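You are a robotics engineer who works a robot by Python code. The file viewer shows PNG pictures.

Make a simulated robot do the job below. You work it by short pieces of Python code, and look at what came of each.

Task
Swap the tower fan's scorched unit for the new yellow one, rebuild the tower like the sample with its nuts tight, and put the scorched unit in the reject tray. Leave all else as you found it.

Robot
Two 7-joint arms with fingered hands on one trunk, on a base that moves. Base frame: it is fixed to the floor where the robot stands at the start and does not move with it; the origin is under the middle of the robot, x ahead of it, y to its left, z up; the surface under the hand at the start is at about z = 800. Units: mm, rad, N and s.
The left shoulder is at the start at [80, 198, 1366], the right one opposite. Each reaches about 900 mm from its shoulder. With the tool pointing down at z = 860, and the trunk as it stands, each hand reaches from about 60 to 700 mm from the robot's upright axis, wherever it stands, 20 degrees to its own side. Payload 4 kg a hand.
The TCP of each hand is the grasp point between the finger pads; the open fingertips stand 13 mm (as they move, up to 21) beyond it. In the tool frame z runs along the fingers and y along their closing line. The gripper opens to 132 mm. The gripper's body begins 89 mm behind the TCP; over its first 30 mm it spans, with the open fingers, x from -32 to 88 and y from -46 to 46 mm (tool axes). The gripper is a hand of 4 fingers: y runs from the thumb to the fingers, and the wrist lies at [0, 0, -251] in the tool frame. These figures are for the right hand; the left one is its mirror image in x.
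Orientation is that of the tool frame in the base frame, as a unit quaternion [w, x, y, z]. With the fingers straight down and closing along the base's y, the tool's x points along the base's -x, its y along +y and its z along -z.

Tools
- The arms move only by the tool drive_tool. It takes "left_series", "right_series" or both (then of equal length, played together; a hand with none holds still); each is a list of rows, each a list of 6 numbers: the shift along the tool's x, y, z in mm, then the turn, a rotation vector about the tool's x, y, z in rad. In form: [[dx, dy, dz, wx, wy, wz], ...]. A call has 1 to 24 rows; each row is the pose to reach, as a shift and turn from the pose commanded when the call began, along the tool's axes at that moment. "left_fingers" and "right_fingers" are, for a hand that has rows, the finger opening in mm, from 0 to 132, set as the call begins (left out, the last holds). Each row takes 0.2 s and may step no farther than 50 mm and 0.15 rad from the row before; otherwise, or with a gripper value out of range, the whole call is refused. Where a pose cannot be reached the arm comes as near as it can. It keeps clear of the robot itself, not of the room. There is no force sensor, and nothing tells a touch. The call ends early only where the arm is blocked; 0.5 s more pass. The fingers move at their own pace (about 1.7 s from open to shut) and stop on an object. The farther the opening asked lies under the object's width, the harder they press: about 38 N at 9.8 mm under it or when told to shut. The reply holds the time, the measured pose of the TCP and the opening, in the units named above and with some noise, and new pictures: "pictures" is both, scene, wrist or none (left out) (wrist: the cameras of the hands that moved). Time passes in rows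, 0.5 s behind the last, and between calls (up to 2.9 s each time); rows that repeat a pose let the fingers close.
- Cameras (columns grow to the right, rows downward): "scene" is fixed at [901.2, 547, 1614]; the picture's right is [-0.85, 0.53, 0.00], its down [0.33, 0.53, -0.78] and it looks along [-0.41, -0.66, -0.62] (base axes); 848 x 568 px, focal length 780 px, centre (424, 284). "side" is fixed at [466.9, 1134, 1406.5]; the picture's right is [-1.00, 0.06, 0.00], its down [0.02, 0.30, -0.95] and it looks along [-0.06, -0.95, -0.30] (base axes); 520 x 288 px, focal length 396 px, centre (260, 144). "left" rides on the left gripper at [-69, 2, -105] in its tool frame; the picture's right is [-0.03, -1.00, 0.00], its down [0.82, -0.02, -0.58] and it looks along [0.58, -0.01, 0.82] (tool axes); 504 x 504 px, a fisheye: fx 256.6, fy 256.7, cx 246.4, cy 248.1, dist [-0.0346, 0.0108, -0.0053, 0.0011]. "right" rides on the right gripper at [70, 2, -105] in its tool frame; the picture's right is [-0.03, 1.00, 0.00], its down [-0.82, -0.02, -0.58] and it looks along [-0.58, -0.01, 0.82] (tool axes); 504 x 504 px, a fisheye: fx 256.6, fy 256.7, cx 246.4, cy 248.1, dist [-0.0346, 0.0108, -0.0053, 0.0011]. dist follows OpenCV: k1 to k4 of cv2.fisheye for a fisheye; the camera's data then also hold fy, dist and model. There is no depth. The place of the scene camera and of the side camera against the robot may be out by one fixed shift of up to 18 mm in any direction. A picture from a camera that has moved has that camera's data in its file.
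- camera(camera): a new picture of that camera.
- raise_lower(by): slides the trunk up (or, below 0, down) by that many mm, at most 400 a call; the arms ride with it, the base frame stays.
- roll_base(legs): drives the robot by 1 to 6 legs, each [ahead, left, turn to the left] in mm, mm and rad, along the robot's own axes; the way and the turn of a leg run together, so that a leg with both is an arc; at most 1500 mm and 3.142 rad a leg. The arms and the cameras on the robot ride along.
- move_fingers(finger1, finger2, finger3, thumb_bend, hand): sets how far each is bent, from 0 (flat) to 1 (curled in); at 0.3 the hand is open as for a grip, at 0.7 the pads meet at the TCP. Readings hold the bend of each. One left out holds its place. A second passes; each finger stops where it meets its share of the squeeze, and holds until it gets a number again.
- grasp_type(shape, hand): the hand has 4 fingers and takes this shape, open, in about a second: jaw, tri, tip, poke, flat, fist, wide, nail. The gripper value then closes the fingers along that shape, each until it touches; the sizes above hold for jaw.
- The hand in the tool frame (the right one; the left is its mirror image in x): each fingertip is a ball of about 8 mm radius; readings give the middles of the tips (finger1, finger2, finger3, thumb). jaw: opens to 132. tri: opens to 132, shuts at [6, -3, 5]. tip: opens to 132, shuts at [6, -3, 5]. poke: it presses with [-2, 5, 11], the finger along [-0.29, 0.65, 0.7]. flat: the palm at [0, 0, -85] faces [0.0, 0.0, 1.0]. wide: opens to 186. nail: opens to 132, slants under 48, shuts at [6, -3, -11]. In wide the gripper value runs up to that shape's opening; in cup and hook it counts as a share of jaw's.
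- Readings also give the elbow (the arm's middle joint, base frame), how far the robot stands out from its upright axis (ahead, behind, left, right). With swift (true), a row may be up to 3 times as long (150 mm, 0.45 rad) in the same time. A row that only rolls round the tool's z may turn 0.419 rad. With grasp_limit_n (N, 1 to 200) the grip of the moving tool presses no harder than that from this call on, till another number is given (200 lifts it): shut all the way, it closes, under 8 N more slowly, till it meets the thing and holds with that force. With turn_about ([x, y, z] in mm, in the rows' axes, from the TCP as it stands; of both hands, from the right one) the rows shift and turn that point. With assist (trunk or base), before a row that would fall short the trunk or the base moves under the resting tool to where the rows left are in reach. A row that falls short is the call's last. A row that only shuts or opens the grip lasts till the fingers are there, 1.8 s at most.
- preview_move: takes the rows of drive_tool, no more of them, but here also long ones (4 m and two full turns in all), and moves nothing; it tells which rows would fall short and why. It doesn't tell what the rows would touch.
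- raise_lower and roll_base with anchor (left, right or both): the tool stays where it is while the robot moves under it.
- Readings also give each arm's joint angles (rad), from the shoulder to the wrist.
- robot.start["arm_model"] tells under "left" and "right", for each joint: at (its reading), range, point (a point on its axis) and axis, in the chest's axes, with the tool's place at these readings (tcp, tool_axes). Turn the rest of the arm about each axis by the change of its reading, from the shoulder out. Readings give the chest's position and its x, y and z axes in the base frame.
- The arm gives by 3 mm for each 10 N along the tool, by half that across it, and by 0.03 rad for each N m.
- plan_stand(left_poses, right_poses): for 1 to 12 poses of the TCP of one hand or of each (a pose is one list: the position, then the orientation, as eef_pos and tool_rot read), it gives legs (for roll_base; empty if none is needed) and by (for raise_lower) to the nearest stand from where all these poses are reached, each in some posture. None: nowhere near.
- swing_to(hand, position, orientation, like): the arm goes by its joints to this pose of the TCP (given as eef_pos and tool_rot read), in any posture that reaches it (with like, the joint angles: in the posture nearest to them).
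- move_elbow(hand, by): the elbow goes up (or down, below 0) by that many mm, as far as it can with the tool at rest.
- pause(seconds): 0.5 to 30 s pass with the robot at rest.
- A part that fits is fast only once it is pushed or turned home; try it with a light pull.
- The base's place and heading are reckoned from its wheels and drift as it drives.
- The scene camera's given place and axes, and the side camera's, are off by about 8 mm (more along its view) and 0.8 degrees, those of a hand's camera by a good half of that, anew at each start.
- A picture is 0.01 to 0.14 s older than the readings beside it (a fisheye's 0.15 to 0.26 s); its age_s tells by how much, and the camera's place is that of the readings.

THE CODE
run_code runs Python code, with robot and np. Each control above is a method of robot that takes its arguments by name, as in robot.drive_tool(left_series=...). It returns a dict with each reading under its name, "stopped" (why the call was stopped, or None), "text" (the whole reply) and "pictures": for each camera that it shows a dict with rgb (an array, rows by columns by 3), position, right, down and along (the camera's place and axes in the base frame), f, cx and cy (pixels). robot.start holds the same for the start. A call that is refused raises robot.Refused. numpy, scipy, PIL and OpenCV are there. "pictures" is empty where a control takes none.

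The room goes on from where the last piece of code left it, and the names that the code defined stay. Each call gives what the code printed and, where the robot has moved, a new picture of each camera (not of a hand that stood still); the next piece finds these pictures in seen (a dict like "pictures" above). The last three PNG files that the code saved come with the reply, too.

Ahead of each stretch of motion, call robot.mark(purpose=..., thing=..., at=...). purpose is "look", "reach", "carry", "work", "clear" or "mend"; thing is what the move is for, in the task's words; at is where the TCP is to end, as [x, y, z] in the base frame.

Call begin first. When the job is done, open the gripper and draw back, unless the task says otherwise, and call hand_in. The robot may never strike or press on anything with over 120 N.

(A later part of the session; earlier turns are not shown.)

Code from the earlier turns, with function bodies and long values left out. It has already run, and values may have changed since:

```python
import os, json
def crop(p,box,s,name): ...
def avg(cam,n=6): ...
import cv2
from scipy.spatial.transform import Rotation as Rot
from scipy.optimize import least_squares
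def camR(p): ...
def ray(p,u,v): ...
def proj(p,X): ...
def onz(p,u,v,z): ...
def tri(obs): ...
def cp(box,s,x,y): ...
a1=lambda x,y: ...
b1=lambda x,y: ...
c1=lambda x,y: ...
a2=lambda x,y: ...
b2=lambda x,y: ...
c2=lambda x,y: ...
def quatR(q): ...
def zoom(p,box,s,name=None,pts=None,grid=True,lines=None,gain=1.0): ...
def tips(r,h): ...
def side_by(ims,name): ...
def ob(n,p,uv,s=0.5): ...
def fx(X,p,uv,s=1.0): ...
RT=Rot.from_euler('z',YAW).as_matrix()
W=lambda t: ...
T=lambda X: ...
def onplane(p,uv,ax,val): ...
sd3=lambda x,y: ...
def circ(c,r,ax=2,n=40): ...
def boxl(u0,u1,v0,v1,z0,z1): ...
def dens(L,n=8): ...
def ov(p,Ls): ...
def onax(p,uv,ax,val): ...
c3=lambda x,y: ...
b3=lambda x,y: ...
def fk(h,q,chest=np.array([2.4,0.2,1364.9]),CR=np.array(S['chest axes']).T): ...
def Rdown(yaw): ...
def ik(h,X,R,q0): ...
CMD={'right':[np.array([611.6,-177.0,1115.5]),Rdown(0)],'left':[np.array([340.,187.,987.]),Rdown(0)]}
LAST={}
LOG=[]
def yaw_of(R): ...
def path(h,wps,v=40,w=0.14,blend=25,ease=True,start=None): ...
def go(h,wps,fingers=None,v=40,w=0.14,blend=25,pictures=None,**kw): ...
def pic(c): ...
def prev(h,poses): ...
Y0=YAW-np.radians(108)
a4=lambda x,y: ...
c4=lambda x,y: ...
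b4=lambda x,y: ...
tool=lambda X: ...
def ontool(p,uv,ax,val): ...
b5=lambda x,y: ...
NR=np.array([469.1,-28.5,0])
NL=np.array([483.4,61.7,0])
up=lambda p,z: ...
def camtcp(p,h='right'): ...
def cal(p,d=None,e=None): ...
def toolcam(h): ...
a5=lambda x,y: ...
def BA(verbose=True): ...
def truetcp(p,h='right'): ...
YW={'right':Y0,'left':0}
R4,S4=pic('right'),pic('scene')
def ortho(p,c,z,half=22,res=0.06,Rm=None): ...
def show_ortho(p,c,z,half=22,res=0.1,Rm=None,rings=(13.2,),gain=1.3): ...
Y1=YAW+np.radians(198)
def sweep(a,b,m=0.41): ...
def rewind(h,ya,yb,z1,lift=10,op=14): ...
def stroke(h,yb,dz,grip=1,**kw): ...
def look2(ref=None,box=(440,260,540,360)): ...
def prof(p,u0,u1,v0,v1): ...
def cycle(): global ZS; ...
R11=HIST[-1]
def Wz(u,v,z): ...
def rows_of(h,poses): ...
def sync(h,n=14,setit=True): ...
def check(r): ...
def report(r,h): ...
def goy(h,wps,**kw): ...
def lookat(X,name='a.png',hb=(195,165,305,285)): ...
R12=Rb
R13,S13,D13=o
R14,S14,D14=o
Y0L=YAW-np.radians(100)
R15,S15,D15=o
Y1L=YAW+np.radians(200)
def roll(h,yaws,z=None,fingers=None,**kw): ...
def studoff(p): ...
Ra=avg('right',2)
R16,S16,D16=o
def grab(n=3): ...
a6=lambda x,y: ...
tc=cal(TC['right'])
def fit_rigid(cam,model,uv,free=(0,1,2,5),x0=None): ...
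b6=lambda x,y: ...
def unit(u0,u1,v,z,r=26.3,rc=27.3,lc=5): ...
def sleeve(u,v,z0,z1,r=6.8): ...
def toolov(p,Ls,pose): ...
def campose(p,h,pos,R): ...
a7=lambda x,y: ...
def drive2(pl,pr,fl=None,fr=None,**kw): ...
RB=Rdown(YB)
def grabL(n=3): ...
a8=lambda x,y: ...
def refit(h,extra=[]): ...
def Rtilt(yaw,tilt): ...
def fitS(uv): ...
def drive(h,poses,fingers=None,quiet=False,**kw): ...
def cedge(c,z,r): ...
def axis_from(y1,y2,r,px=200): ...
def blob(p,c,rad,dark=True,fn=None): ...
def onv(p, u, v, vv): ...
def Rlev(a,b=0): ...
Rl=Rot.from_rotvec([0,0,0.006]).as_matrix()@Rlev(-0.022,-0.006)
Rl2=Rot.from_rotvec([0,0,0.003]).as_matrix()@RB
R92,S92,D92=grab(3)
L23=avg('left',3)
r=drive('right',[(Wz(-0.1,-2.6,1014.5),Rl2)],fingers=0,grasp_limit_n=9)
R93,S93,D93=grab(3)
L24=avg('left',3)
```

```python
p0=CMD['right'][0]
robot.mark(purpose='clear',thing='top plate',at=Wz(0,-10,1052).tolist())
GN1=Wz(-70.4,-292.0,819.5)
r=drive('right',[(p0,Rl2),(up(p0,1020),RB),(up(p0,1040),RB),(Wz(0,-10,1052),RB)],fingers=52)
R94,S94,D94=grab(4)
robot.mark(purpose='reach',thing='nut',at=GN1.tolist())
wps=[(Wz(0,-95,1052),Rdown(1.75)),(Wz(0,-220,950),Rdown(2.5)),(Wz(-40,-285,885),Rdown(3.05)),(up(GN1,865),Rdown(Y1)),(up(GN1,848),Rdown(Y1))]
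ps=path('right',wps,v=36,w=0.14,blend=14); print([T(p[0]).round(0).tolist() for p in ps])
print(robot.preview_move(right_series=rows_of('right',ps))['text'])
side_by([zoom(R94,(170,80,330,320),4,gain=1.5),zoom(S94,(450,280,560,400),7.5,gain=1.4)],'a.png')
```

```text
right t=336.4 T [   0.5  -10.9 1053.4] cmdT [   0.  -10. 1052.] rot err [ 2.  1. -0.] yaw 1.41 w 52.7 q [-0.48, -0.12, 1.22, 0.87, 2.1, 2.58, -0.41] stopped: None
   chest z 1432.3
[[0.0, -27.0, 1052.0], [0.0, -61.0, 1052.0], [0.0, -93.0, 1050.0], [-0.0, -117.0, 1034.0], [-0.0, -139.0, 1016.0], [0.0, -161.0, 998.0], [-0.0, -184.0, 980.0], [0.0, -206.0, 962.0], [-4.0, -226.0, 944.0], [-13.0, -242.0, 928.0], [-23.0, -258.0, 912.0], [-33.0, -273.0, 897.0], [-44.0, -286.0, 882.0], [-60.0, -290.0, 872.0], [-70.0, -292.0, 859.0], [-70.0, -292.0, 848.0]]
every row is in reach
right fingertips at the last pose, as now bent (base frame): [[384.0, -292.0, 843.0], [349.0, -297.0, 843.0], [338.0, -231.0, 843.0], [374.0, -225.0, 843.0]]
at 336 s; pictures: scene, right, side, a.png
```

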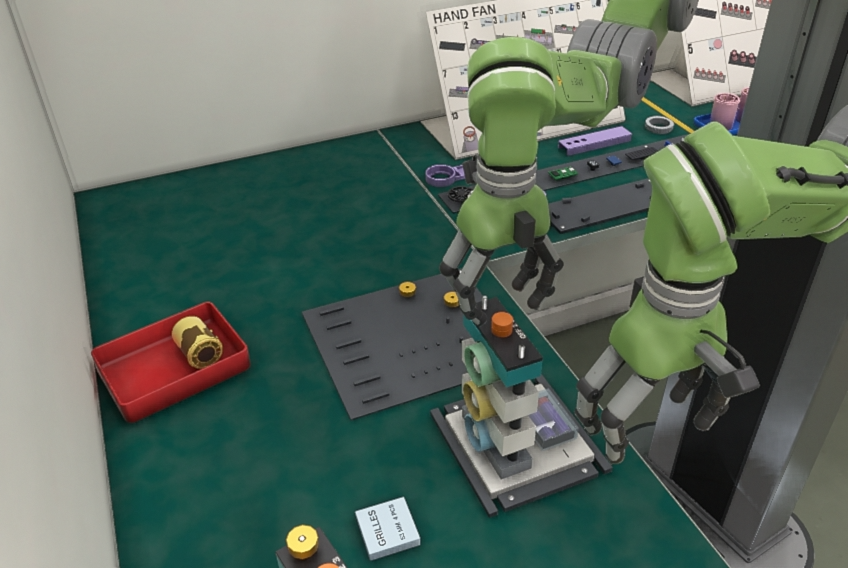

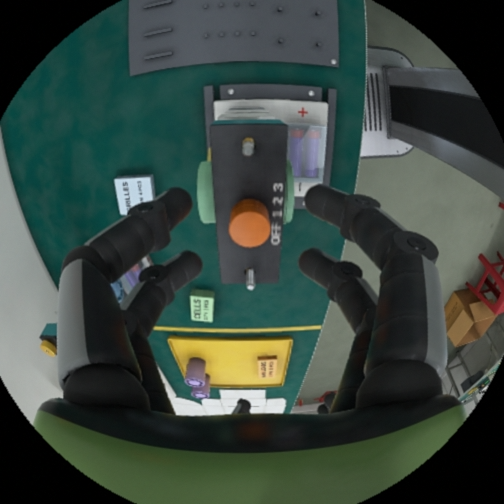

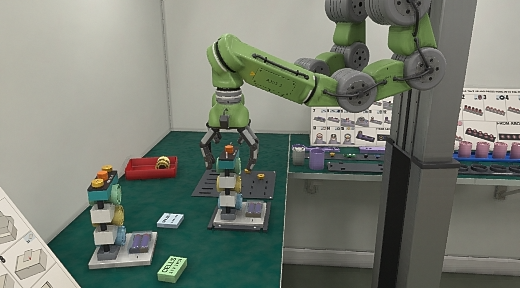

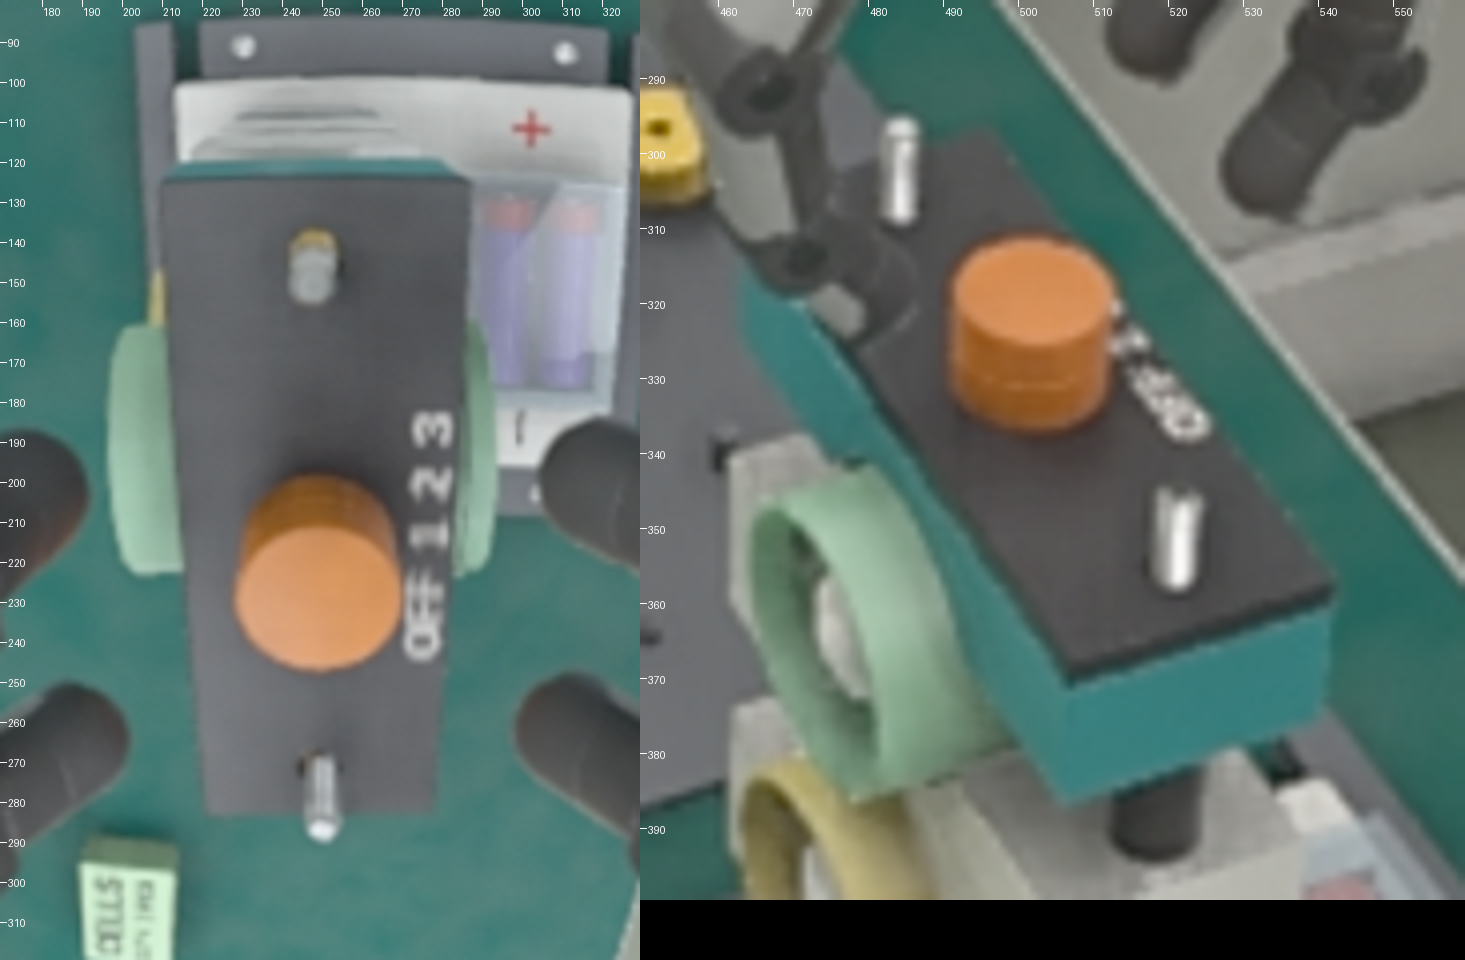

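```python
r=drive('right',ps,fingers=22); YW['right']=Y1
R95,S95,D95=grab(4)
zoom(R95,(195,160,305,280),8,'a.png',gain=1.4)
def nutfit(p,box=(195,160,305,290)):
    a=p['rgb'][box[1]:box[3],box[0]:box[2]].astype(float); a=cv2.resize(a,None,fx=8,fy=8,interpolation=cv2.INTER_CUBIC)
    yel=(a[...,0]+a[...,1])/2-a[...,2]; br=a[...,0]
    m=(yel>40)&(br>0.82*np.percentile(br[yel>40],80))
    n,lab,st,ce=cv2.connectedComponentsWithStats(m.astype(np.uint8)); k=1+np.argmax(st[1:,4]); mm=(lab==k).astype(np.uint8)
    cs,hh=cv2.findContours(mm,cv2.RETR_CCOMP,cv2.CHAIN_APPROX_NONE); cs=sorted(cs,key=cv2.contourArea,reverse=True)
    f=lambda c:(c[:,0,:]+.5)/8-.5+np.array(box[:2])
    return f(cs[0]),(f(cs[1]) if len(cs)>1 else None)
def circ3(uv,z):
    Pp=np.array([onz(tc,u,v,z)[:2] for u,v in uv[::5]]); s=least_squares(lambda x:np.hypot(*(Pp-x[:2]).T)-x[2],[*Pp.mean(0),10],loss='soft_l1',f_scale=0.3); return s.x.round(2)
for nm,p,z in (('now',R95,r['right_eef_pos'][2]-819.5),('R15',R15,0.3),('R14',R14,19.6),('R16',R16,31.3)):
    o,h_=nutfit(p); print(nm,round(z,1),circ3(o,z),circ3(h_,z) if h_ is not None else None)
```

```text
right t=340.1 T [ -39.4 -281.1  889.5] cmdT [ -70.4 -292.   848. ] rot err [   6.    2. -265.] yaw 3.03 w 21.0 q [0.19, -0.67, 1.2, 1.09, 2.5, 1.97, -2.3] stopped: stopped in row 15 (right hand): the arm was blocked (arm near the robot's body); the commanded pose is now the measured one
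   chest z 1422.1
clock: 340.1
left_eef_pos: [471.3, 235.6, 1062.2]
left_tool_rot: [-0.001, -0.649, 0.76, -0.001]
left_grip_width: 77.9
left_shape: jaw
left_bend: [0.46, 0.46, 0.46, 0.47]
left_fingertips: [[-17.7, 47.4, 5.2], [17.2, 48.1, 4.8], [18.5, -48.3, 5.3], [-18.2, -48.5, 5.7]]
left_joint angles: [0.099, -0.438, 1.564, 0.84, 2.098, 2.58, -1.302]
left_elbow: [176.3, 205.0, 1228.4]
right_eef_pos: [393.4, -254.9, 889.5]
right_tool_rot: [-0.003, 0.999, -0.054, -0.001]
right_grip_width: 21.0
right_shape: jaw
right_bend: [0.63, 0.63, 0.63, 0.64]
right_fingertips: [[17.5, 18.8, 5.8], [-18.4, 19.5, 6.3], [-18.0, -19.4, 5.8], [18.3, -18.7, 4.9]]
right_joint angles: [0.187, -0.67, 1.197, 1.087, 2.501, 1.972, -2.297]
right_elbow: [87.4, -198.1, 1164.7]
right joints allow a turn about the tool's z of: [5.411, -0.349]
trunk travel left (down, up): [-831.0, 9.0]
robot x, y, heading: [-0.4, -0.5, -0.002]
stands out: [549.0, 275.0, 331.0, 317.0]
chest position: [0.7, -0.5, 1422.1]
chest axes: [[1.0, 0.0, -0.0019], [0.0, 1.0, -0.0001], [0.0019, 0.0001, 1.0]]
stopped in row 15 (right hand): the arm was blocked (arm near the robot's body); the commanded pose is now the measured one
Traceback (most recent call last):
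  File "code150", line 1, in <module>
    r=drive('right',ps,fingers=22); YW['right']=Y1
  File "code108", line 5, in drive
    return _drive0(h,poses,fingers,quiet,**kw)
  File "code30", line 11, in drive
    if r['stopped'] or not check(r): print(r['text']); raise RuntimeError('stopped')
                                                       ^^^^^^^^^^^^^^^^^^^^^^^^^^^^^
RuntimeError: stopped
at 340 s; pictures: scene, right, side
```

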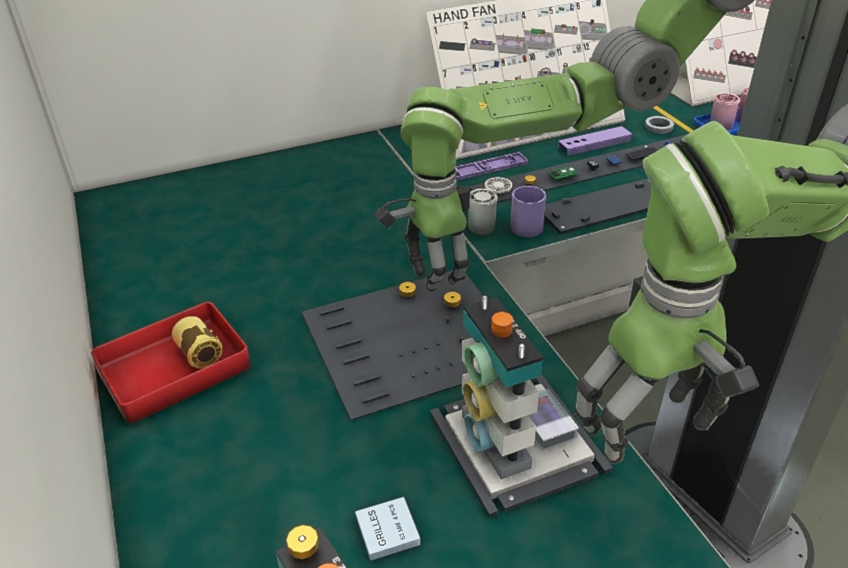

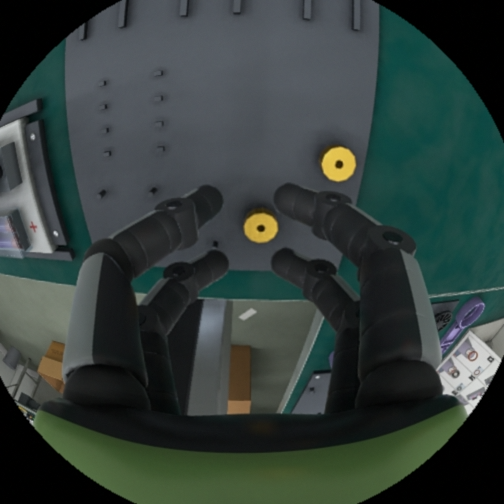

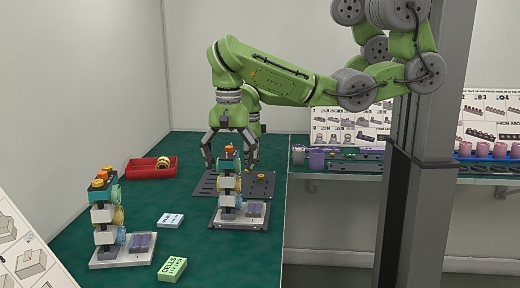

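```python
sync('right'); YW['right']=yaw_of(CMD['right'][1]); print(YW)
for i in (15,16,17,19,20,42,43,44,45):
    h,c,r_=LOG[i]; print(i,T(r_['right_eef_pos']).round(0),r_['right_elbow'],np.round(r_['right_joint angles'],2),r_['chest position'],r_['stopped'])
for h,c,r_ in LOG[-40:]:
    if h=='right' and c[0][2]<900: print(T(r_['right_eef_pos']).round(0),r_['right_elbow'],np.round(r_['right_joint angles'],2),r_['chest position'][2])
print(json.dumps(robot.start['arm_model']['right'])[:1500])
```

```text
sync right 14 rms 0.28 T [ -38.8 -280.7  888.1] yaw 3.033 tilt [ 6.4 -2.1  0. ] tips [[17.8, 19.1, 6.2], [-18.1, 19.0, 6.0], [-18.1, -18.9, 6.0], [18.1, -19.0, 5.0]]
{'right': np.float64(3.032907595548682), 'left': np.float64(1.413716694115407)}
15 [   0.  -48. 1055.] [200.8, -144.0, 1198.4] [-0.4 -0.2  1.7  0.6  1.9  2.8 -2.5] [2.1, -0.0, 1343.8] None
16 [  -3.  -59. 1050.] [197.7, -151.5, 1194.9] [-0.4 -0.3  1.7  0.7  1.9  2.9 -2.5] [1.0, -0.3, 1346.1] None
17 [ -70. -292.  832.] [61.2, -194.6, 1097.6] [ 0.2 -0.4  0.5  1.6  2.5  2.   1.1] [1.9, -0.5, 1411.7] None
19 [ -71. -291.  822.] [61.1, -192.5, 1093.6] [ 0.2 -0.4  0.5  1.5  2.5  2.   1.2] [0.9, 0.4, 1411.6] None
20 [ -70. -290.  860.] [57.2, -192.7, 1100.3] [ 0.2 -0.5  0.6  1.6  2.4  2.1  1.1] [-0.1, 0.2, 1411.4] None
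42 [ -46. -244.  949.] [84.8, -199.4, 1166.4] [ 0.1 -0.8  1.4  1.2  2.3  2.3 -2.4] [0.5, 0.9, 1408.2] stopped in row 16 (right hand): the arm was blocked (arm near the robot's body); the commanded pose is now the measured one
43 [ -14. -347.  831.] [119.3, -213.0, 1105.9] [ 0.4 -0.3  0.8  1.2  2.5  2.  -2. ] [1.5, -1.3, 1402.3] None
44 [ -16. -347.  820.] [119.7, -212.3, 1101.9] [ 0.4 -0.3  0.7  1.2  2.5  1.9 -2. ] [1.1, -1.0, 1402.3] None
45 [ -14. -347.  851.] [120.9, -214.3, 1111.3] [ 0.4 -0.4  0.8  1.2  2.5  2.  -2.1] [1.2, -1.0, 1402.3] None
[ -68. -170.  851.] [83.8, -196.4, 1139.2] [-0.2 -0.5  0.8  1.2  2.5  1.9 -0.3] 1432.8
[ -67. -170.  865.] [80.7, -197.3, 1142.3] [-0.2 -0.6  0.9  1.3  2.5  2.  -0.3] 1432.9
[-103. -171.  852.] [45.7, -206.2, 1141.7] [-0.2 -0.7  0.8  1.4  2.5  1.9 -0.2] 1431.8
[-104. -173.  828.] [52.5, -203.2, 1140.8] [-0.2 -0.6  0.8  1.3  2.6  1.8 -0.2] 1431.8
[-104. -173.  828.] [52.5, -203.2, 1140.8] [-0.2 -0.6  0.8  1.3  2.6  1.8 -0.2] 1431.8
[  28. -171.  857.] [172.3, -188.6, 1147.9] [-0.1 -0.2  0.8  1.   2.5  1.9 -0.3] 1432.7
[  29. -169.  828.] [178.0, -184.1, 1143.7] [-0.1 -0.1  0.7  0.9  2.6  1.8 -0.3] 1432.6
[  27. -172.  829.] [175.4, -184.0, 1138.5] [-0.1 -0.1  0.7  0.9  2.6  1.8 -0.3] 1432.6
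[  27. -172.  828.] [175.4, -184.0, 1138.5] [-0.1 -0.1  0.7  0.9  2.6  1.8 -0.3] 1432.6
[ 115. -251.  877.] [246.3, -215.4, 1177.3] [ 0.1  0.1  0.7  0.7  2.5  1.9 -0.6] 1433.2
[ 116. -250.  847.] [252.3, -216.0, 1170.7] [ 0.1  0.2  0.6  0.7  2.6  1.8 -0.5] 1433.2
[ 115. -251.  846.] [252.7, -216.4, 1170.8] [ 0.1  0.2  0.6  0.7  2.6  1.7 -0.5] 1433.2
[  40. -294.  872.] [170.9, -218.8, 1156.8] [ 0.2 -0.2  0.9  0.9  2.5  1.9 -0.7] 1433.2
[  39. -295.  829.] [172.9, -218.2, 1150.1] [ 0.2 -0.2  0.8  0.9  2.6  1.8 -0.6] 1433.2
[  39. -295.  829.] [172.9, -218.2, 1150.1] [ 0.2 -0.2  0.8  0.9  2.6  1.8 -0.6] 1433.2
[ -39. -281.  890.] [87.4, -198.1, 1164.7] [ 0.2 -0.7  1.2  1.1  2.5  2.  -2.3] 1422.1
{"at": [-0.03857, 0.4653, 1.13394, 0.46286, 1.84499, 2.86217, 0.31276], "range": [[-1.8675, 1.8675], [-1.15192, 2.16421], [-0.45379, 1.65806], [0.03491, 2.56563], [-2.86234, 2.86234], [-2.86234, 2.86234], [-3.00197, 3.00197]], "point": [[77.1, -197.6, 100.3], [77.3, -197.6, 0.3], [152.9, -194.7, -149.7], [319.5, -188.3, -108.5], [422.5, -184.3, -94.1], [605.1, -177.3, 4.2], [605.3, -177.2, -65.8]], "axis": [[0.002, 0.0, -1.0], [0.0385, -0.9993, 0.0], [0.0385, -0.9993, 0.0], [0.0385, -0.9993, 0.0], [0.8802, 0.0339, 0.4734], [0.8256, 0.2664, -0.4975], [0.0032, 0.0001, -1.0]], "slides": [false, false, false, false, false, false, false], "tcp": [605.9, -177.2, -247.2], "tool_axes": [[-1.0, 0.0001, -0.0032], [0.0001, 1.0, 0.0001], [0.0032, 0.0001, -1.0]]}
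at 340 s; pictures: scene, side
```

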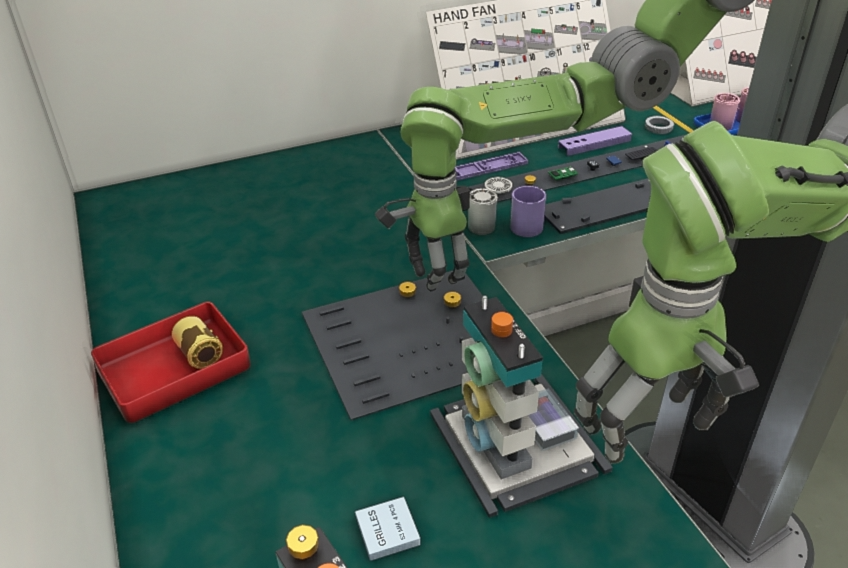

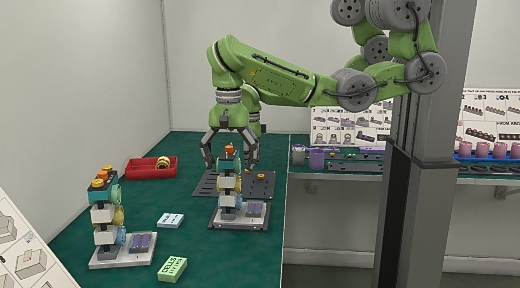

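```python
robot.mark(purpose='mend',thing='nut',at=CMD['right'][0].tolist())
r=robot.move_elbow(hand='right',by=-50); LAST['r']=r; print(r['right_elbow'],np.round(r['right_joint angles'],2),r['stopped'],r['chest position'])
sync('right'); YW['right']=yaw_of(CMD['right'][1])
robot.mark(purpose='reach',thing='nut',at=GN1.tolist())
ps=path('right',[(up(GN1,864),Rdown(Y1)),(up(GN1,848),Rdown(Y1))],v=24,w=0.12,blend=10); print([T(p[0]).round(0).tolist() for p in ps])
r=drive('right',ps); YW['right']=Y1; print(r['right_elbow'])
R95,S95,D95=grab(4)
zoom(R95,(195,160,305,280),8,'a.png',gain=1.4)
def nutfit(p,box=(195,160,305,290)):
    a=p['rgb'][box[1]:box[3],box[0]:box[2]].astype(float); a=cv2.resize(a,None,fx=8,fy=8,interpolation=cv2.INTER_CUBIC)
    yel=(a[...,0]+a[...,1])/2-a[...,2]; br=a[...,1]
    m=(yel>40)&(br>0.8*np.percentile(br[yel>40],75))
    n,lab,st,ce=cv2.connectedComponentsWithStats(m.astype(np.uint8)); k=1+np.argmax(st[1:,4]); mm=(lab==k).astype(np.uint8)
    cs,hh=cv2.findContours(mm,cv2.RETR_CCOMP,cv2.CHAIN_APPROX_NONE); cs=sorted(cs,key=cv2.contourArea,reverse=True)
    f=lambda c:(c[:,0,:]+.5)/8-.5+np.array(box[:2])
    return f(cs[0]),(f(cs[1]) if len(cs)>1 else None)
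def circ3(uv,z):
    Pp=np.array([onz(tc,u,v,z)[:2] for u,v in uv[::5]]); s=least_squares(lambda x:np.hypot(*(Pp-x[:2]).T)-x[2],[*Pp.mean(0),10],loss='soft_l1',f_scale=0.3); return s.x.round(2).tolist()
for nm,p,z in (('now',R95,r['right_eef_pos'][2]-819.5),('R15',R15,0.3),('R14',R14,19.6),('R16',R16,31.3)):
    o,h_=nutfit(p); print(nm,round(z,1),circ3(o,z),circ3(h_,z) if h_ is not None else None)
```

```text
[88.9, -202.5, 1145.8] [ 0.2 -0.7  1.2  1.2  2.5  2.1 -2.3] None [2.9, -0.5, 1406.6]
sync right 14 rms 0.28 T [ -38.8 -280.7  888.1] yaw 3.033 tilt [ 6.4 -2.1  0. ] tips [[17.8, 19.1, 6.2], [-18.1, 19.0, 6.0], [-18.1, -18.9, 6.0], [18.1, -19.0, 5.0]]
[[-45.0, -283.0, 884.0], [-56.0, -287.0, 875.0], [-67.0, -291.0, 866.0], [-70.0, -292.0, 855.0], [-70.0, -292.0, 848.0]]
right t=342.1 T [ -47.6 -283.7  880.7] cmdT [ -70.4 -292.   848. ] rot err [   8.    5. -193.] yaw 3.11 w 21.0 q [0.2, -0.68, 1.16, 1.18, 2.47, 2.04, -2.41] stopped: stopped in row 3 (right hand): the arm was blocked (arm near the robot's body); the commanded pose is now the measured one
   chest z 1407.7
clock: 342.1
left_eef_pos: [473.0, 235.7, 1061.8]
left_tool_rot: [-0.001, -0.649, 0.76, -0.001]
left_grip_width: 77.9
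left_shape: jaw
left_bend: [0.46, 0.46, 0.46, 0.47]
left_fingertips: [[-17.7, 47.4, 5.2], [17.2, 48.1, 4.8], [18.5, -48.3, 5.3], [-18.2, -48.5, 5.7]]
left_joint angles: [0.099, -0.44, 1.625, 0.798, 2.061, 2.623, -1.339]
left_elbow: [178.6, 205.4, 1222.4]
right_eef_pos: [384.8, -256.2, 880.7]
right_tool_rot: [-0.004, 1.0, -0.018, -0.002]
right_grip_width: 21.0
right_shape: jaw
right_bend: [0.63, 0.63, 0.63, 0.64]
right_fingertips: [[17.5, 18.8, 5.8], [-18.4, 19.5, 6.3], [-18.0, -19.4, 5.8], [18.3, -18.7, 4.9]]
right_joint angles: [0.197, -0.684, 1.164, 1.176, 2.466, 2.037, -2.412]
right_elbow: [83.6, -197.3, 1141.9]
right joints allow a turn about the tool's z of: [5.585, 0.0]
trunk travel left (down, up): [-815.0, 25.0]
robot x, y, heading: [-0.4, -0.5, -0.002]
stands out: [549.0, 275.0, 331.0, 318.0]
chest position: [2.9, 1.1, 1407.7]
chest axes: [[1.0, 0.0, -0.0018], [0.0, 1.0, 0.0], [0.0018, 0.0, 1.0]]
stopped in row 3 (right hand): the arm was blocked (arm near the robot's body); the commanded pose is now the measured one
Traceback (most recent call last):
  File "code152", line 6, in <module>
    r=drive('right',ps); YW['right']=Y1; print(r['right_elbow'])
  File "code108", line 5, in drive
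    return _drive0(h,poses,fingers,quiet,**kw)
  File "code30", line 11, in drive
    if r['stopped'] or not check(r): print(r['text']); raise RuntimeError('stopped')
                                                       ^^^^^^^^^^^^^^^^^^^^^^^^^^^^^
RuntimeError: stopped
at 342 s; pictures: scene, right, side
```

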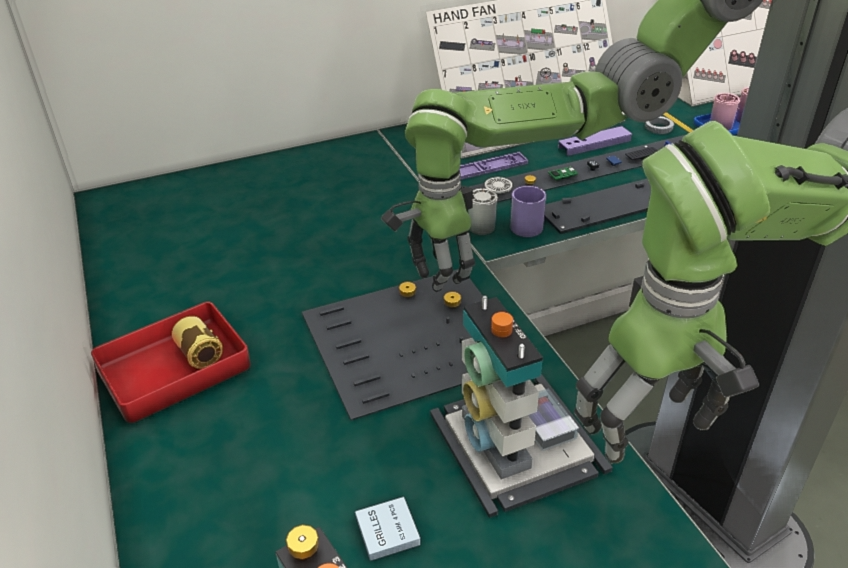

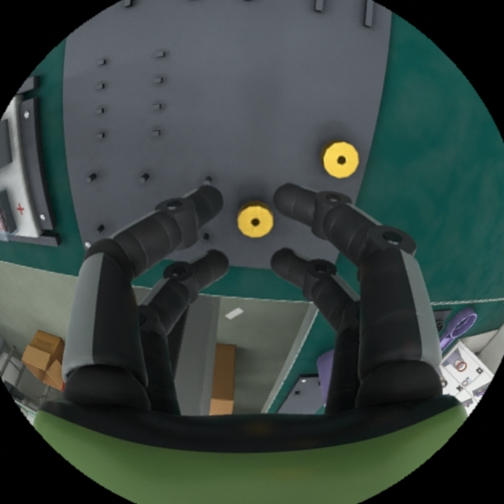

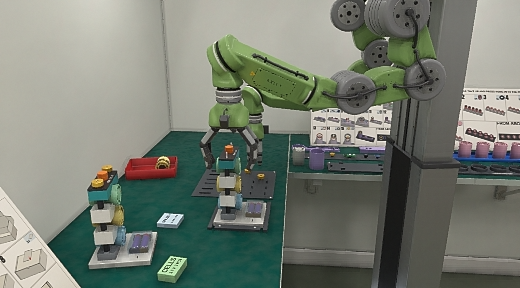

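```python
sync('right'); YW['right']=yaw_of(CMD['right'][1])
r=LAST['r']; qn=np.array(r['right_joint angles']); print(qn, LOG[17][2]['right_joint angles'])
```

```text
sync right 14 rms 0.25 T [ -47.5 -283.5  881.4] yaw 3.106 tilt [ 6.4  0.7 -0. ] tips [[17.9, 18.9, 6.0], [-18.0, 19.0, 5.9], [-18.2, -19.0, 6.0], [17.8, -19.1, 5.0]]
[ 0.2 -0.7  1.2  1.2  2.5  2.  -2.4] [0.22, -0.433, 0.525, 1.559, 2.463, 2.028, 1.119]
at 342 s; pictures: scene, side
```

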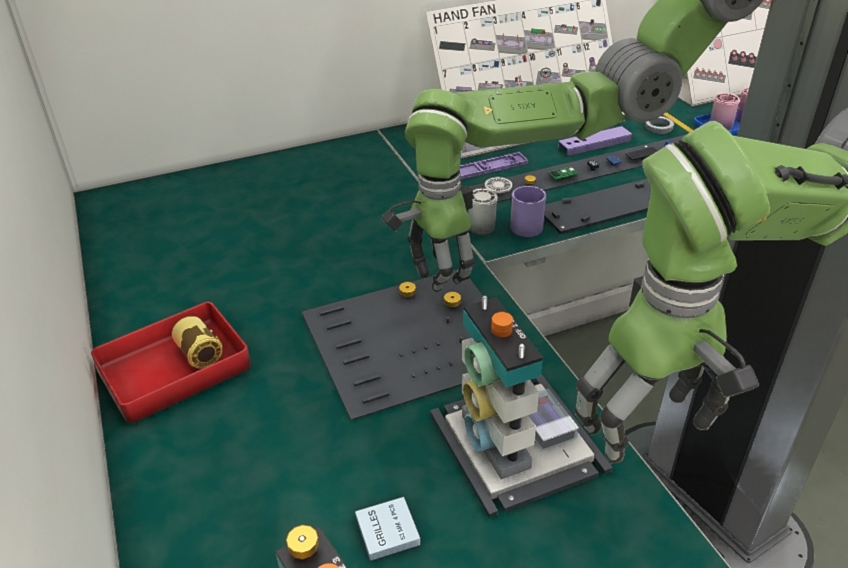

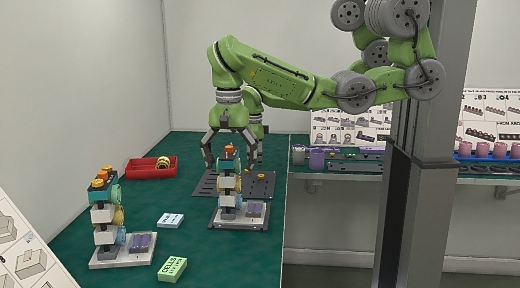

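```python
ch=np.array(r['chest position']); CRn=np.array(r['chest axes']).T
def fk2(q,chest=None): return fk('right',q,ch if chest is None else chest,CRn)
def ik2(X,R,q0,chest=None,fix=None):
    def res(q):
        p,Q,_=fk2(q,chest); e=[(p-X),300*Rot.from_matrix(R.T@Q).as_rotvec(),1*(q-q0)]
        if fix: e.append([300*(q[fix[0]]-fix[1])])
        return np.concatenate(e)
    s=least_squares(res,q0); return s.x,np.linalg.norm(s.fun[:6])
print(fk2(qn)[0],r['right_eef_pos'])
np.set_printoptions(precision=2,suppress=True)
for j2 in (-0.42,-0.47,-0.52):
    qt,e=ik2(up(GN1,860),Rdown(Y1),np.array([0.22,-0.45,0.6,1.55,2.45,2.05,-2.6]),fix=(1,j2)); print(qt,round(e,2),fk2(qt)[2][3])
    print([T(fk2(qn+(qt-qn)*s)[0]).round(0).tolist() for s in np.linspace(0,1,6)])
np.set_printoptions(precision=1,suppress=True)
```

```text
[ 384.5 -255.6  884.1] [384.8, -256.2, 880.7]
[ 0.23 -0.42  0.5   1.67  2.37  2.19 -2.72] 0.0 [  62.36 -192.4  1090.22]
[[-48.0, -283.0, 884.0], [-52.0, -285.0, 877.0], [-56.0, -287.0, 870.0], [-61.0, -289.0, 866.0], [-65.0, -291.0, 862.0], [-70.0, -292.0, 860.0]]
[ 0.23 -0.47  0.6   1.61  2.39  2.16 -2.71] 0.0 [  62.01 -192.33 1096.22]
[[-48.0, -283.0, 884.0], [-52.0, -285.0, 877.0], [-56.0, -287.0, 871.0], [-61.0, -289.0, 867.0], [-65.0, -291.0, 863.0], [-70.0, -292.0, 860.0]]
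[ 0.23 -0.52  0.69  1.54  2.41  2.13 -2.68] 0.0 [  61.76 -192.27 1102.92]
[[-48.0, -283.0, 884.0], [-52.0, -285.0, 878.0], [-56.0, -287.0, 872.0], [-61.0, -289.0, 868.0], [-65.0, -290.0, 863.0], [-70.0, -292.0, 860.0]]
at 342 s; pictures: none, as the robot has not moved
```

```python
qt,e=ik2(up(GN1,858),Rdown(Y1),np.array([0.22,-0.45,0.6,1.55,2.45,2.05,-2.6]),fix=(1,-0.46))
qq=Rot.from_matrix(Rdown(Y1)).as_quat(); qq=[qq[3],qq[0],qq[1],qq[2]]; print(qq,np.abs(quatR(qq)-Rdown(Y1)).max())
robot.mark(purpose='reach',thing='nut',at=GN1.tolist())
r=robot.swing_to(hand='right',position=up(GN1,858).tolist(),orientation=[float(x) for x in qq],like=qt.tolist()); LAST['r']=r
print(r['text'])
sync('right'); YW['right']=yaw_of(CMD['right'][1])%(2*np.pi)
R95,S95,D95=grab(4)
zoom(R95,(195,160,305,280),8,'a.png',gain=1.4)
def nutfit(p,box=(195,160,305,290)):
    a=p['rgb'][box[1]:box[3],box[0]:box[2]].astype(float); a=cv2.resize(a,None,fx=8,fy=8,interpolation=cv2.INTER_CUBIC)
    yel=(a[...,0]+a[...,1])/2-a[...,2]; br=a[...,1]
    m=(yel>40)&(br>0.8*np.percentile(br[yel>40],75))
    n,lab,st,ce=cv2.connectedComponentsWithStats(m.astype(np.uint8)); k=1+np.argmax(st[1:,4]); mm=(lab==k).astype(np.uint8)
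    cs,hh=cv2.findContours(mm,cv2.RETR_CCOMP,cv2.CHAIN_APPROX_NONE); cs=sorted(cs,key=cv2.contourArea,reverse=True)
    f=lambda c:(c[:,0,:]+.5)/8-.5+np.array(box[:2])
    return f(cs[0]),(f(cs[1]) if len(cs)>1 else None)
def circ3(uv,z):
    Pp=np.array([onz(tc,u,v,z)[:2] for u,v in uv[::5]]); s=least_squares(lambda x:np.hypot(*(Pp-x[:2]).T)-x[2],[*Pp.mean(0),10],loss='soft_l1',f_scale=0.3); return s.x.round(2).tolist()
for nm,p,z in (('now',R95,r['right_eef_pos'][2]-819.5),('R15',R15,0.3),('R14',R14,19.6),('R16',R16,31.3)):
    o,h_=nutfit(p); print(nm,round(z,1),circ3(o,z),circ3(h_,z) if h_ is not None else None)
```

```text
[np.float64(0.0), np.float64(0.996917333733128), np.float64(0.07845909572784487), np.float64(0.0)] 0.0
clock: 343.3
left_eef_pos: [472.6, 235.8, 1062.0]
left_tool_rot: [-0.001, -0.649, 0.76, -0.001]
left_grip_width: 77.9
left_shape: jaw
left_bend: [0.46, 0.46, 0.46, 0.47]
left_fingertips: [[-17.7, 47.4, 5.2], [17.2, 48.1, 4.8], [18.5, -48.3, 5.3], [-18.2, -48.5, 5.7]]
left_joint angles: [0.099, -0.442, 1.627, 0.799, 2.061, 2.623, -1.339]
left_elbow: [178.6, 205.4, 1222.4]
right_eef_pos: [377.7, -258.6, 869.3]
right_tool_rot: [-0.003, 1.0, 0.02, -0.002]
right_grip_width: 21.0
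right_shape: jaw
right_bend: [0.63, 0.63, 0.63, 0.64]
right_fingertips: [[17.5, 18.8, 5.8], [-18.4, 19.5, 6.3], [-18.0, -19.4, 5.8], [18.3, -18.7, 4.9]]
right_joint angles: [0.209, -0.705, 1.145, 1.185, 2.489, 1.993, -2.477]
right_elbow: [76.0, -199.7, 1141.9]
trunk travel left (down, up): [-815.0, 25.0]
robot x, y, heading: [-0.4, -0.5, -0.002]
stands out: [549.0, 275.0, 331.0, 320.0]
chest position: [2.5, 1.1, 1407.7]
chest axes: [[1.0, 0.0, -0.0015], [0.0, 1.0, 0.0], [0.0015, 0.0, 1.0]]
stopped (right hand): the arm was blocked (arm near the robot's body); the commanded pose is now the measured one
sync right 14 rms 0.26 T [ -55.6 -286.7  869.7] yaw -3.102 tilt [ 4.3  0.4 -0. ] tips [[18.0, 19.2, 6.0], [-18.1, 19.0, 6.1], [-18.0, -19.0, 6.0], [18.0, -18.8, 4.9]]
now 49.8 [-16.23, 1.68, 12.57] [-16.2, 1.62, 3.59]
R15 0.3 [1.06, -1.13, 12.78] [1.04, -1.32, 3.33]
R14 19.6 [-0.51, 0.37, 12.77] [-0.88, 0.63, 3.28]
R16 31.3 [-4.15, -0.06, 13.08] [-4.23, 0.25, 3.79]
at 343 s; pictures: scene, right, side, a.png
```

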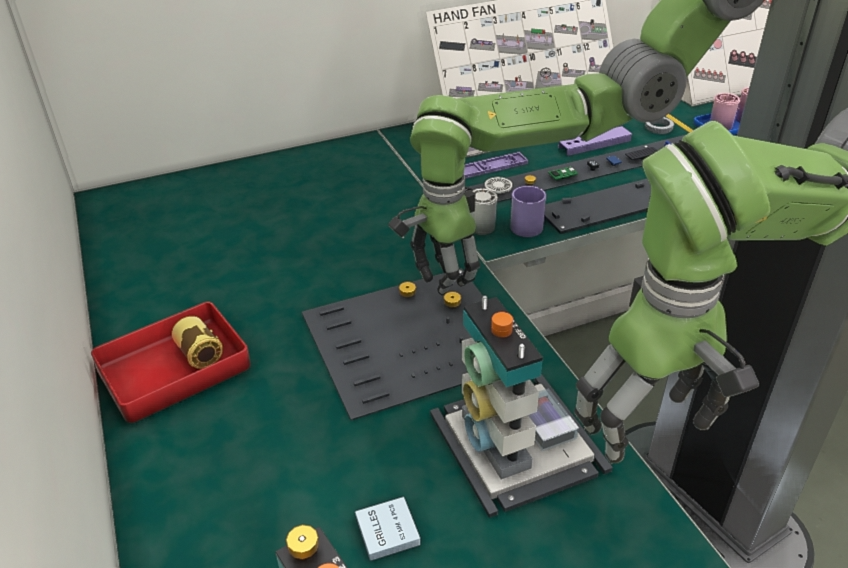

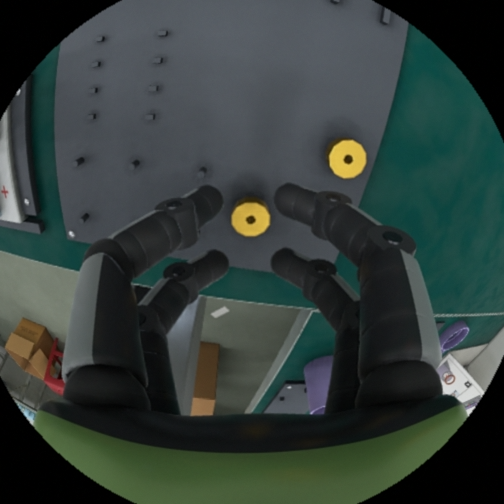

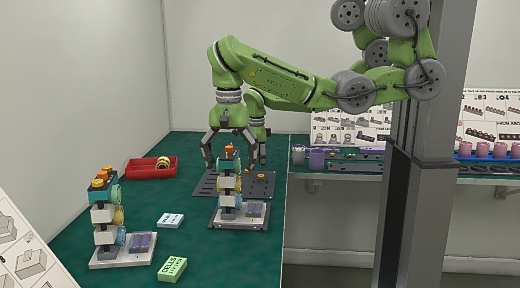

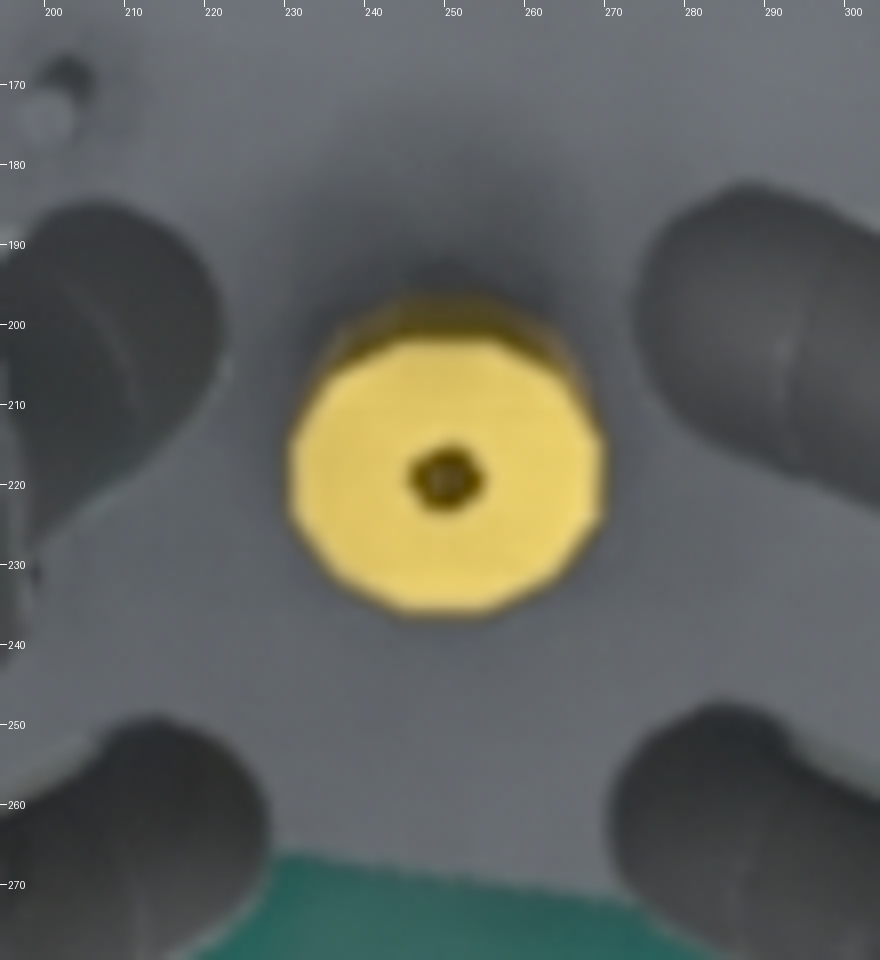

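```python
np.set_printoptions(precision=3,suppress=True)
def sim(q,steps,chest0):
    out=[]; p0,R0,_=fk2(q,chest0); c=chest0.copy(); p=p0.copy(); R=R0
    for dp,dc,dy in steps:
        for k in range(6):
            p=p+np.array(dp)/6; c=c+np.array([0,0,dc/6]); R=Rot.from_rotvec([0,0,dy/6]).as_matrix()@R
            q,e=ik2(p,R,q,c)
        out.append(q.copy())
    return out
# check on an observed stretch
qa=np.array([-0.18,-0.55,0.88,1.27,2.5,1.96,-0.3]); print(sim(qa,[(RT@np.array([-36.6,-1.2,-12.8]),0,0),(RT@np.array([0,-1.5,-24]),0,0)],np.array([2.5,1,1432.9])))
print('seen  -0.23 -0.65 0.85 1.36 | -0.22 -0.61 0.79 1.32')
qn=np.array(r['right_joint angles']); ch=np.array(r['chest position'])
for o in sim(qn,[([0,0,0],25,0),([0,0,-27],0,0.06),(RT@np.array([-15.5,-5.5,0]),0,0.06),([0,0,-23],0,0)],ch): print(o)
print('no raise')
for o in sim(qn,[([0,0,-27],0,0.06),(RT@np.array([-15.5,-5.5,0]),0,0.06),([0,0,-23],0,0)],ch): print(o)
np.set_printoptions(precision=1,suppress=True)
for nm,qq_,c_ in (('blocked1',[0.187,-0.67,1.197,1.087,2.501,1.972,-2.297],1422),('now',qn,1407.7),('log42',LOG[42][2]['right_joint angles'],1408),('sleeve ok',[-0.23,-0.65,0.85,1.36,2.52,1.91,-0.23],1432)):
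    print(nm,fk2(np.array(qq_),np.array([2.5,0,c_]))[2][2:4].round(0).tolist())
```

```text
[array([-0.22 , -0.651,  0.855,  1.356,  2.53 ,  1.902, -0.23 ]), array([-0.215, -0.611,  0.795,  1.314,  2.571,  1.817, -0.194])]
seen  -0.23 -0.65 0.85 1.36 | -0.22 -0.61 0.79 1.32
[ 0.209 -0.663  1.076  1.154  2.532  1.909 -2.434]
[ 0.209 -0.617  1.009  1.109  2.577  1.817 -2.45 ]
[ 0.231 -0.679  1.026  1.147  2.58   1.808 -2.527]
[ 0.231 -0.633  0.964  1.106  2.615  1.732 -2.493]
no raise
[ 0.209 -0.663  1.077  1.145  2.536  1.9   -2.49 ]
[ 0.231 -0.726  1.093  1.185  2.541  1.891 -2.567]
[ 0.231 -0.683  1.032  1.149  2.577  1.815 -2.53 ]
blocked1 [[-23.0, -178.0, 1290.0], [91.0, -200.0, 1164.0]]
now [[-27.0, -175.0, 1280.0], [75.0, -197.0, 1143.0]]
log42 [[-36.0, -190.0, 1287.0], [86.0, -198.0, 1167.0]]
sleeve ok [[-19.0, -221.0, 1298.0], [48.0, -205.0, 1141.0]]
at 343 s; pictures: none, as the robot has not moved
```

```python
robot.mark(purpose='mend',thing='nut',at=CMD['right'][0].tolist())
r=robot.roll_base(legs=[[-50,0,0]],anchor='both'); LAST['r']=r
print(r['text'])
sync('right'); sync('left'); YW['right']=yaw_of(CMD['right'][1])%(2*np.pi)
R96,S96,D96=grab(4)
z=CMD['right'][0][2]-819.5
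o,h_=nutfit(R96); print(round(z,1),circ3(o,z),circ3(h_,z))
```

```text
clock: 345.1
left_eef_pos: [470.5, 234.1, 1061.7]
left_tool_rot: [-0.001, -0.649, 0.76, -0.001]
left_grip_width: 77.9
left_shape: jaw
left_bend: [0.46, 0.46, 0.46, 0.47]
left_fingertips: [[-17.7, 47.4, 5.2], [17.2, 48.1, 4.8], [18.5, -48.3, 5.3], [-18.2, -48.5, 5.7]]
left_joint angles: [0.087, -0.155, 1.452, 0.67, 2.096, 2.581, -1.292]
left_elbow: [174.6, 207.7, 1231.5]
right_eef_pos: [376.8, -259.0, 869.6]
right_tool_rot: [-0.003, 1.0, 0.02, -0.002]
right_grip_width: 21.0
right_shape: jaw
right_bend: [0.63, 0.63, 0.63, 0.64]
right_fingertips: [[17.5, 18.8, 5.8], [-18.4, 19.5, 6.3], [-18.0, -19.4, 5.8], [18.3, -18.7, 4.9]]
right_joint angles: [0.178, -0.499, 1.098, 1.031, 2.484, 2.0, -2.45]
right_elbow: [74.8, -202.0, 1140.4]
trunk travel left (down, up): [-815.0, 25.0]
robot x, y, heading: [-49.5, -3.9, 0.001]
stands out: [600.0, 275.0, 331.0, 320.0]
chest position: [-46.8, -0.3, 1406.2]
chest axes: [[1.0, 0.0001, -0.0026], [-0.0001, 1.0, 0.0], [0.0026, 0.0, 1.0]]
sync right 14 rms 0.25 T [ -55.3 -286.7  870.3] yaw -3.101 tilt [ 4.9  2.  -0. ] tips [[18.0, 19.3, 6.0], [-18.1, 19.1, 6.0], [-18.0, -18.9, 6.1], [18.1, -18.8, 5.1]]
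sync left 14 rms 0.27 T [ -38.9  214.7 1061.6] yaw 1.413 tilt [-2.7 -0.5  0. ] tips [[-18.0, 48.0, 4.9], [18.2, 48.1, 5.0], [18.1, -48.0, 5.0], [-18.2, -47.9, 5.0]]
50.8 [-16.67, 2.37, 12.66] [-16.59, 2.38, 3.69]
at 345 s; pictures: scene, side
```

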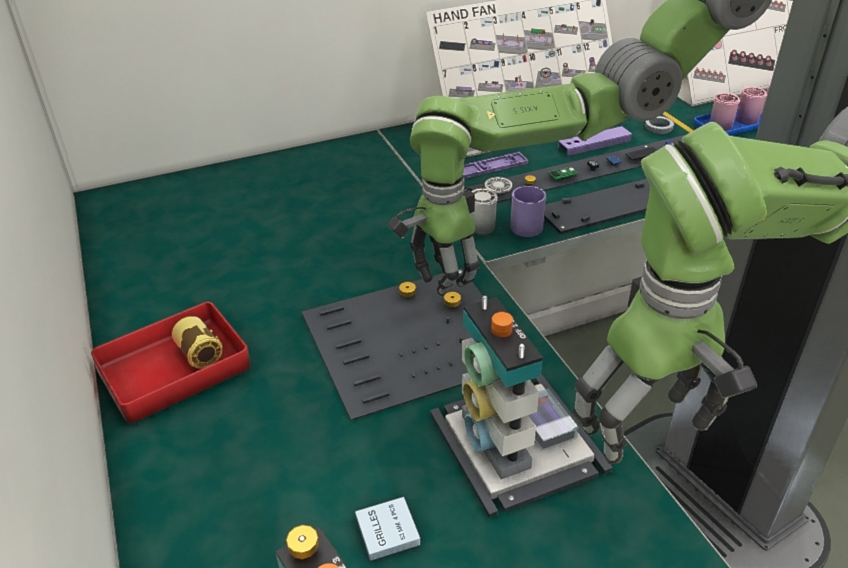

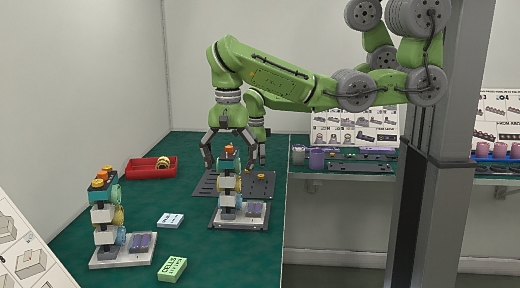

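```python
print(onz(tc,249.3,235.3,2.5))
X=CMD['right'][0]+CMD['right'][1]@np.array([-16.67,2.37,50.8]); print(T(X))
GN1=up(X-Rdown(Y1)@np.array([-0.3,0.4,0]),819.8); print(T(GN1))
robot.mark(purpose='reach',thing='nut',at=GN1.tolist())
ps=path('right',[(up(GN1,848),Rdown(Y1)),(up(GN1,820.5),Rdown(Y1))],v=17,w=0.1,blend=6); print([T(p[0]).round(0).tolist() for p in ps])
r=drive('right',ps,fingers=20); YW['right']=Y1
R97,S97,D97=grab(4)
zoom(R97,(195,170,305,290),8,'a.png',gain=1.4)
z=r['right_eef_pos'][2]-819.5
o,h_=nutfit(R97); print(round(z,1),circ3(o,z),circ3(h_,z))
```

```text
[0.4 0.4 2.5]
[ -71.4 -292.   819.6]
[ -71.2 -291.6  819.8]
[[-60.0, -288.0, 864.0], [-68.0, -291.0, 852.0], [-71.0, -292.0, 837.0], [-71.0, -292.0, 825.0], [-71.0, -292.0, 820.0]]
right t=346.9 T [ -71.9 -292.8  819.4] cmdT [ -71.2 -291.6  820.5] rot err [-2. -0.  3.] yaw -2.98 w 19.3 q [0.19, -0.49, 0.98, 1.01, 2.57, 1.82, -2.49] stopped: None
   chest z 1406.7
-0.1 [-0.97, 0.24, 12.6] [-1.05, 0.1, 3.63]
at 347 s; pictures: scene, right, side, a.png
```

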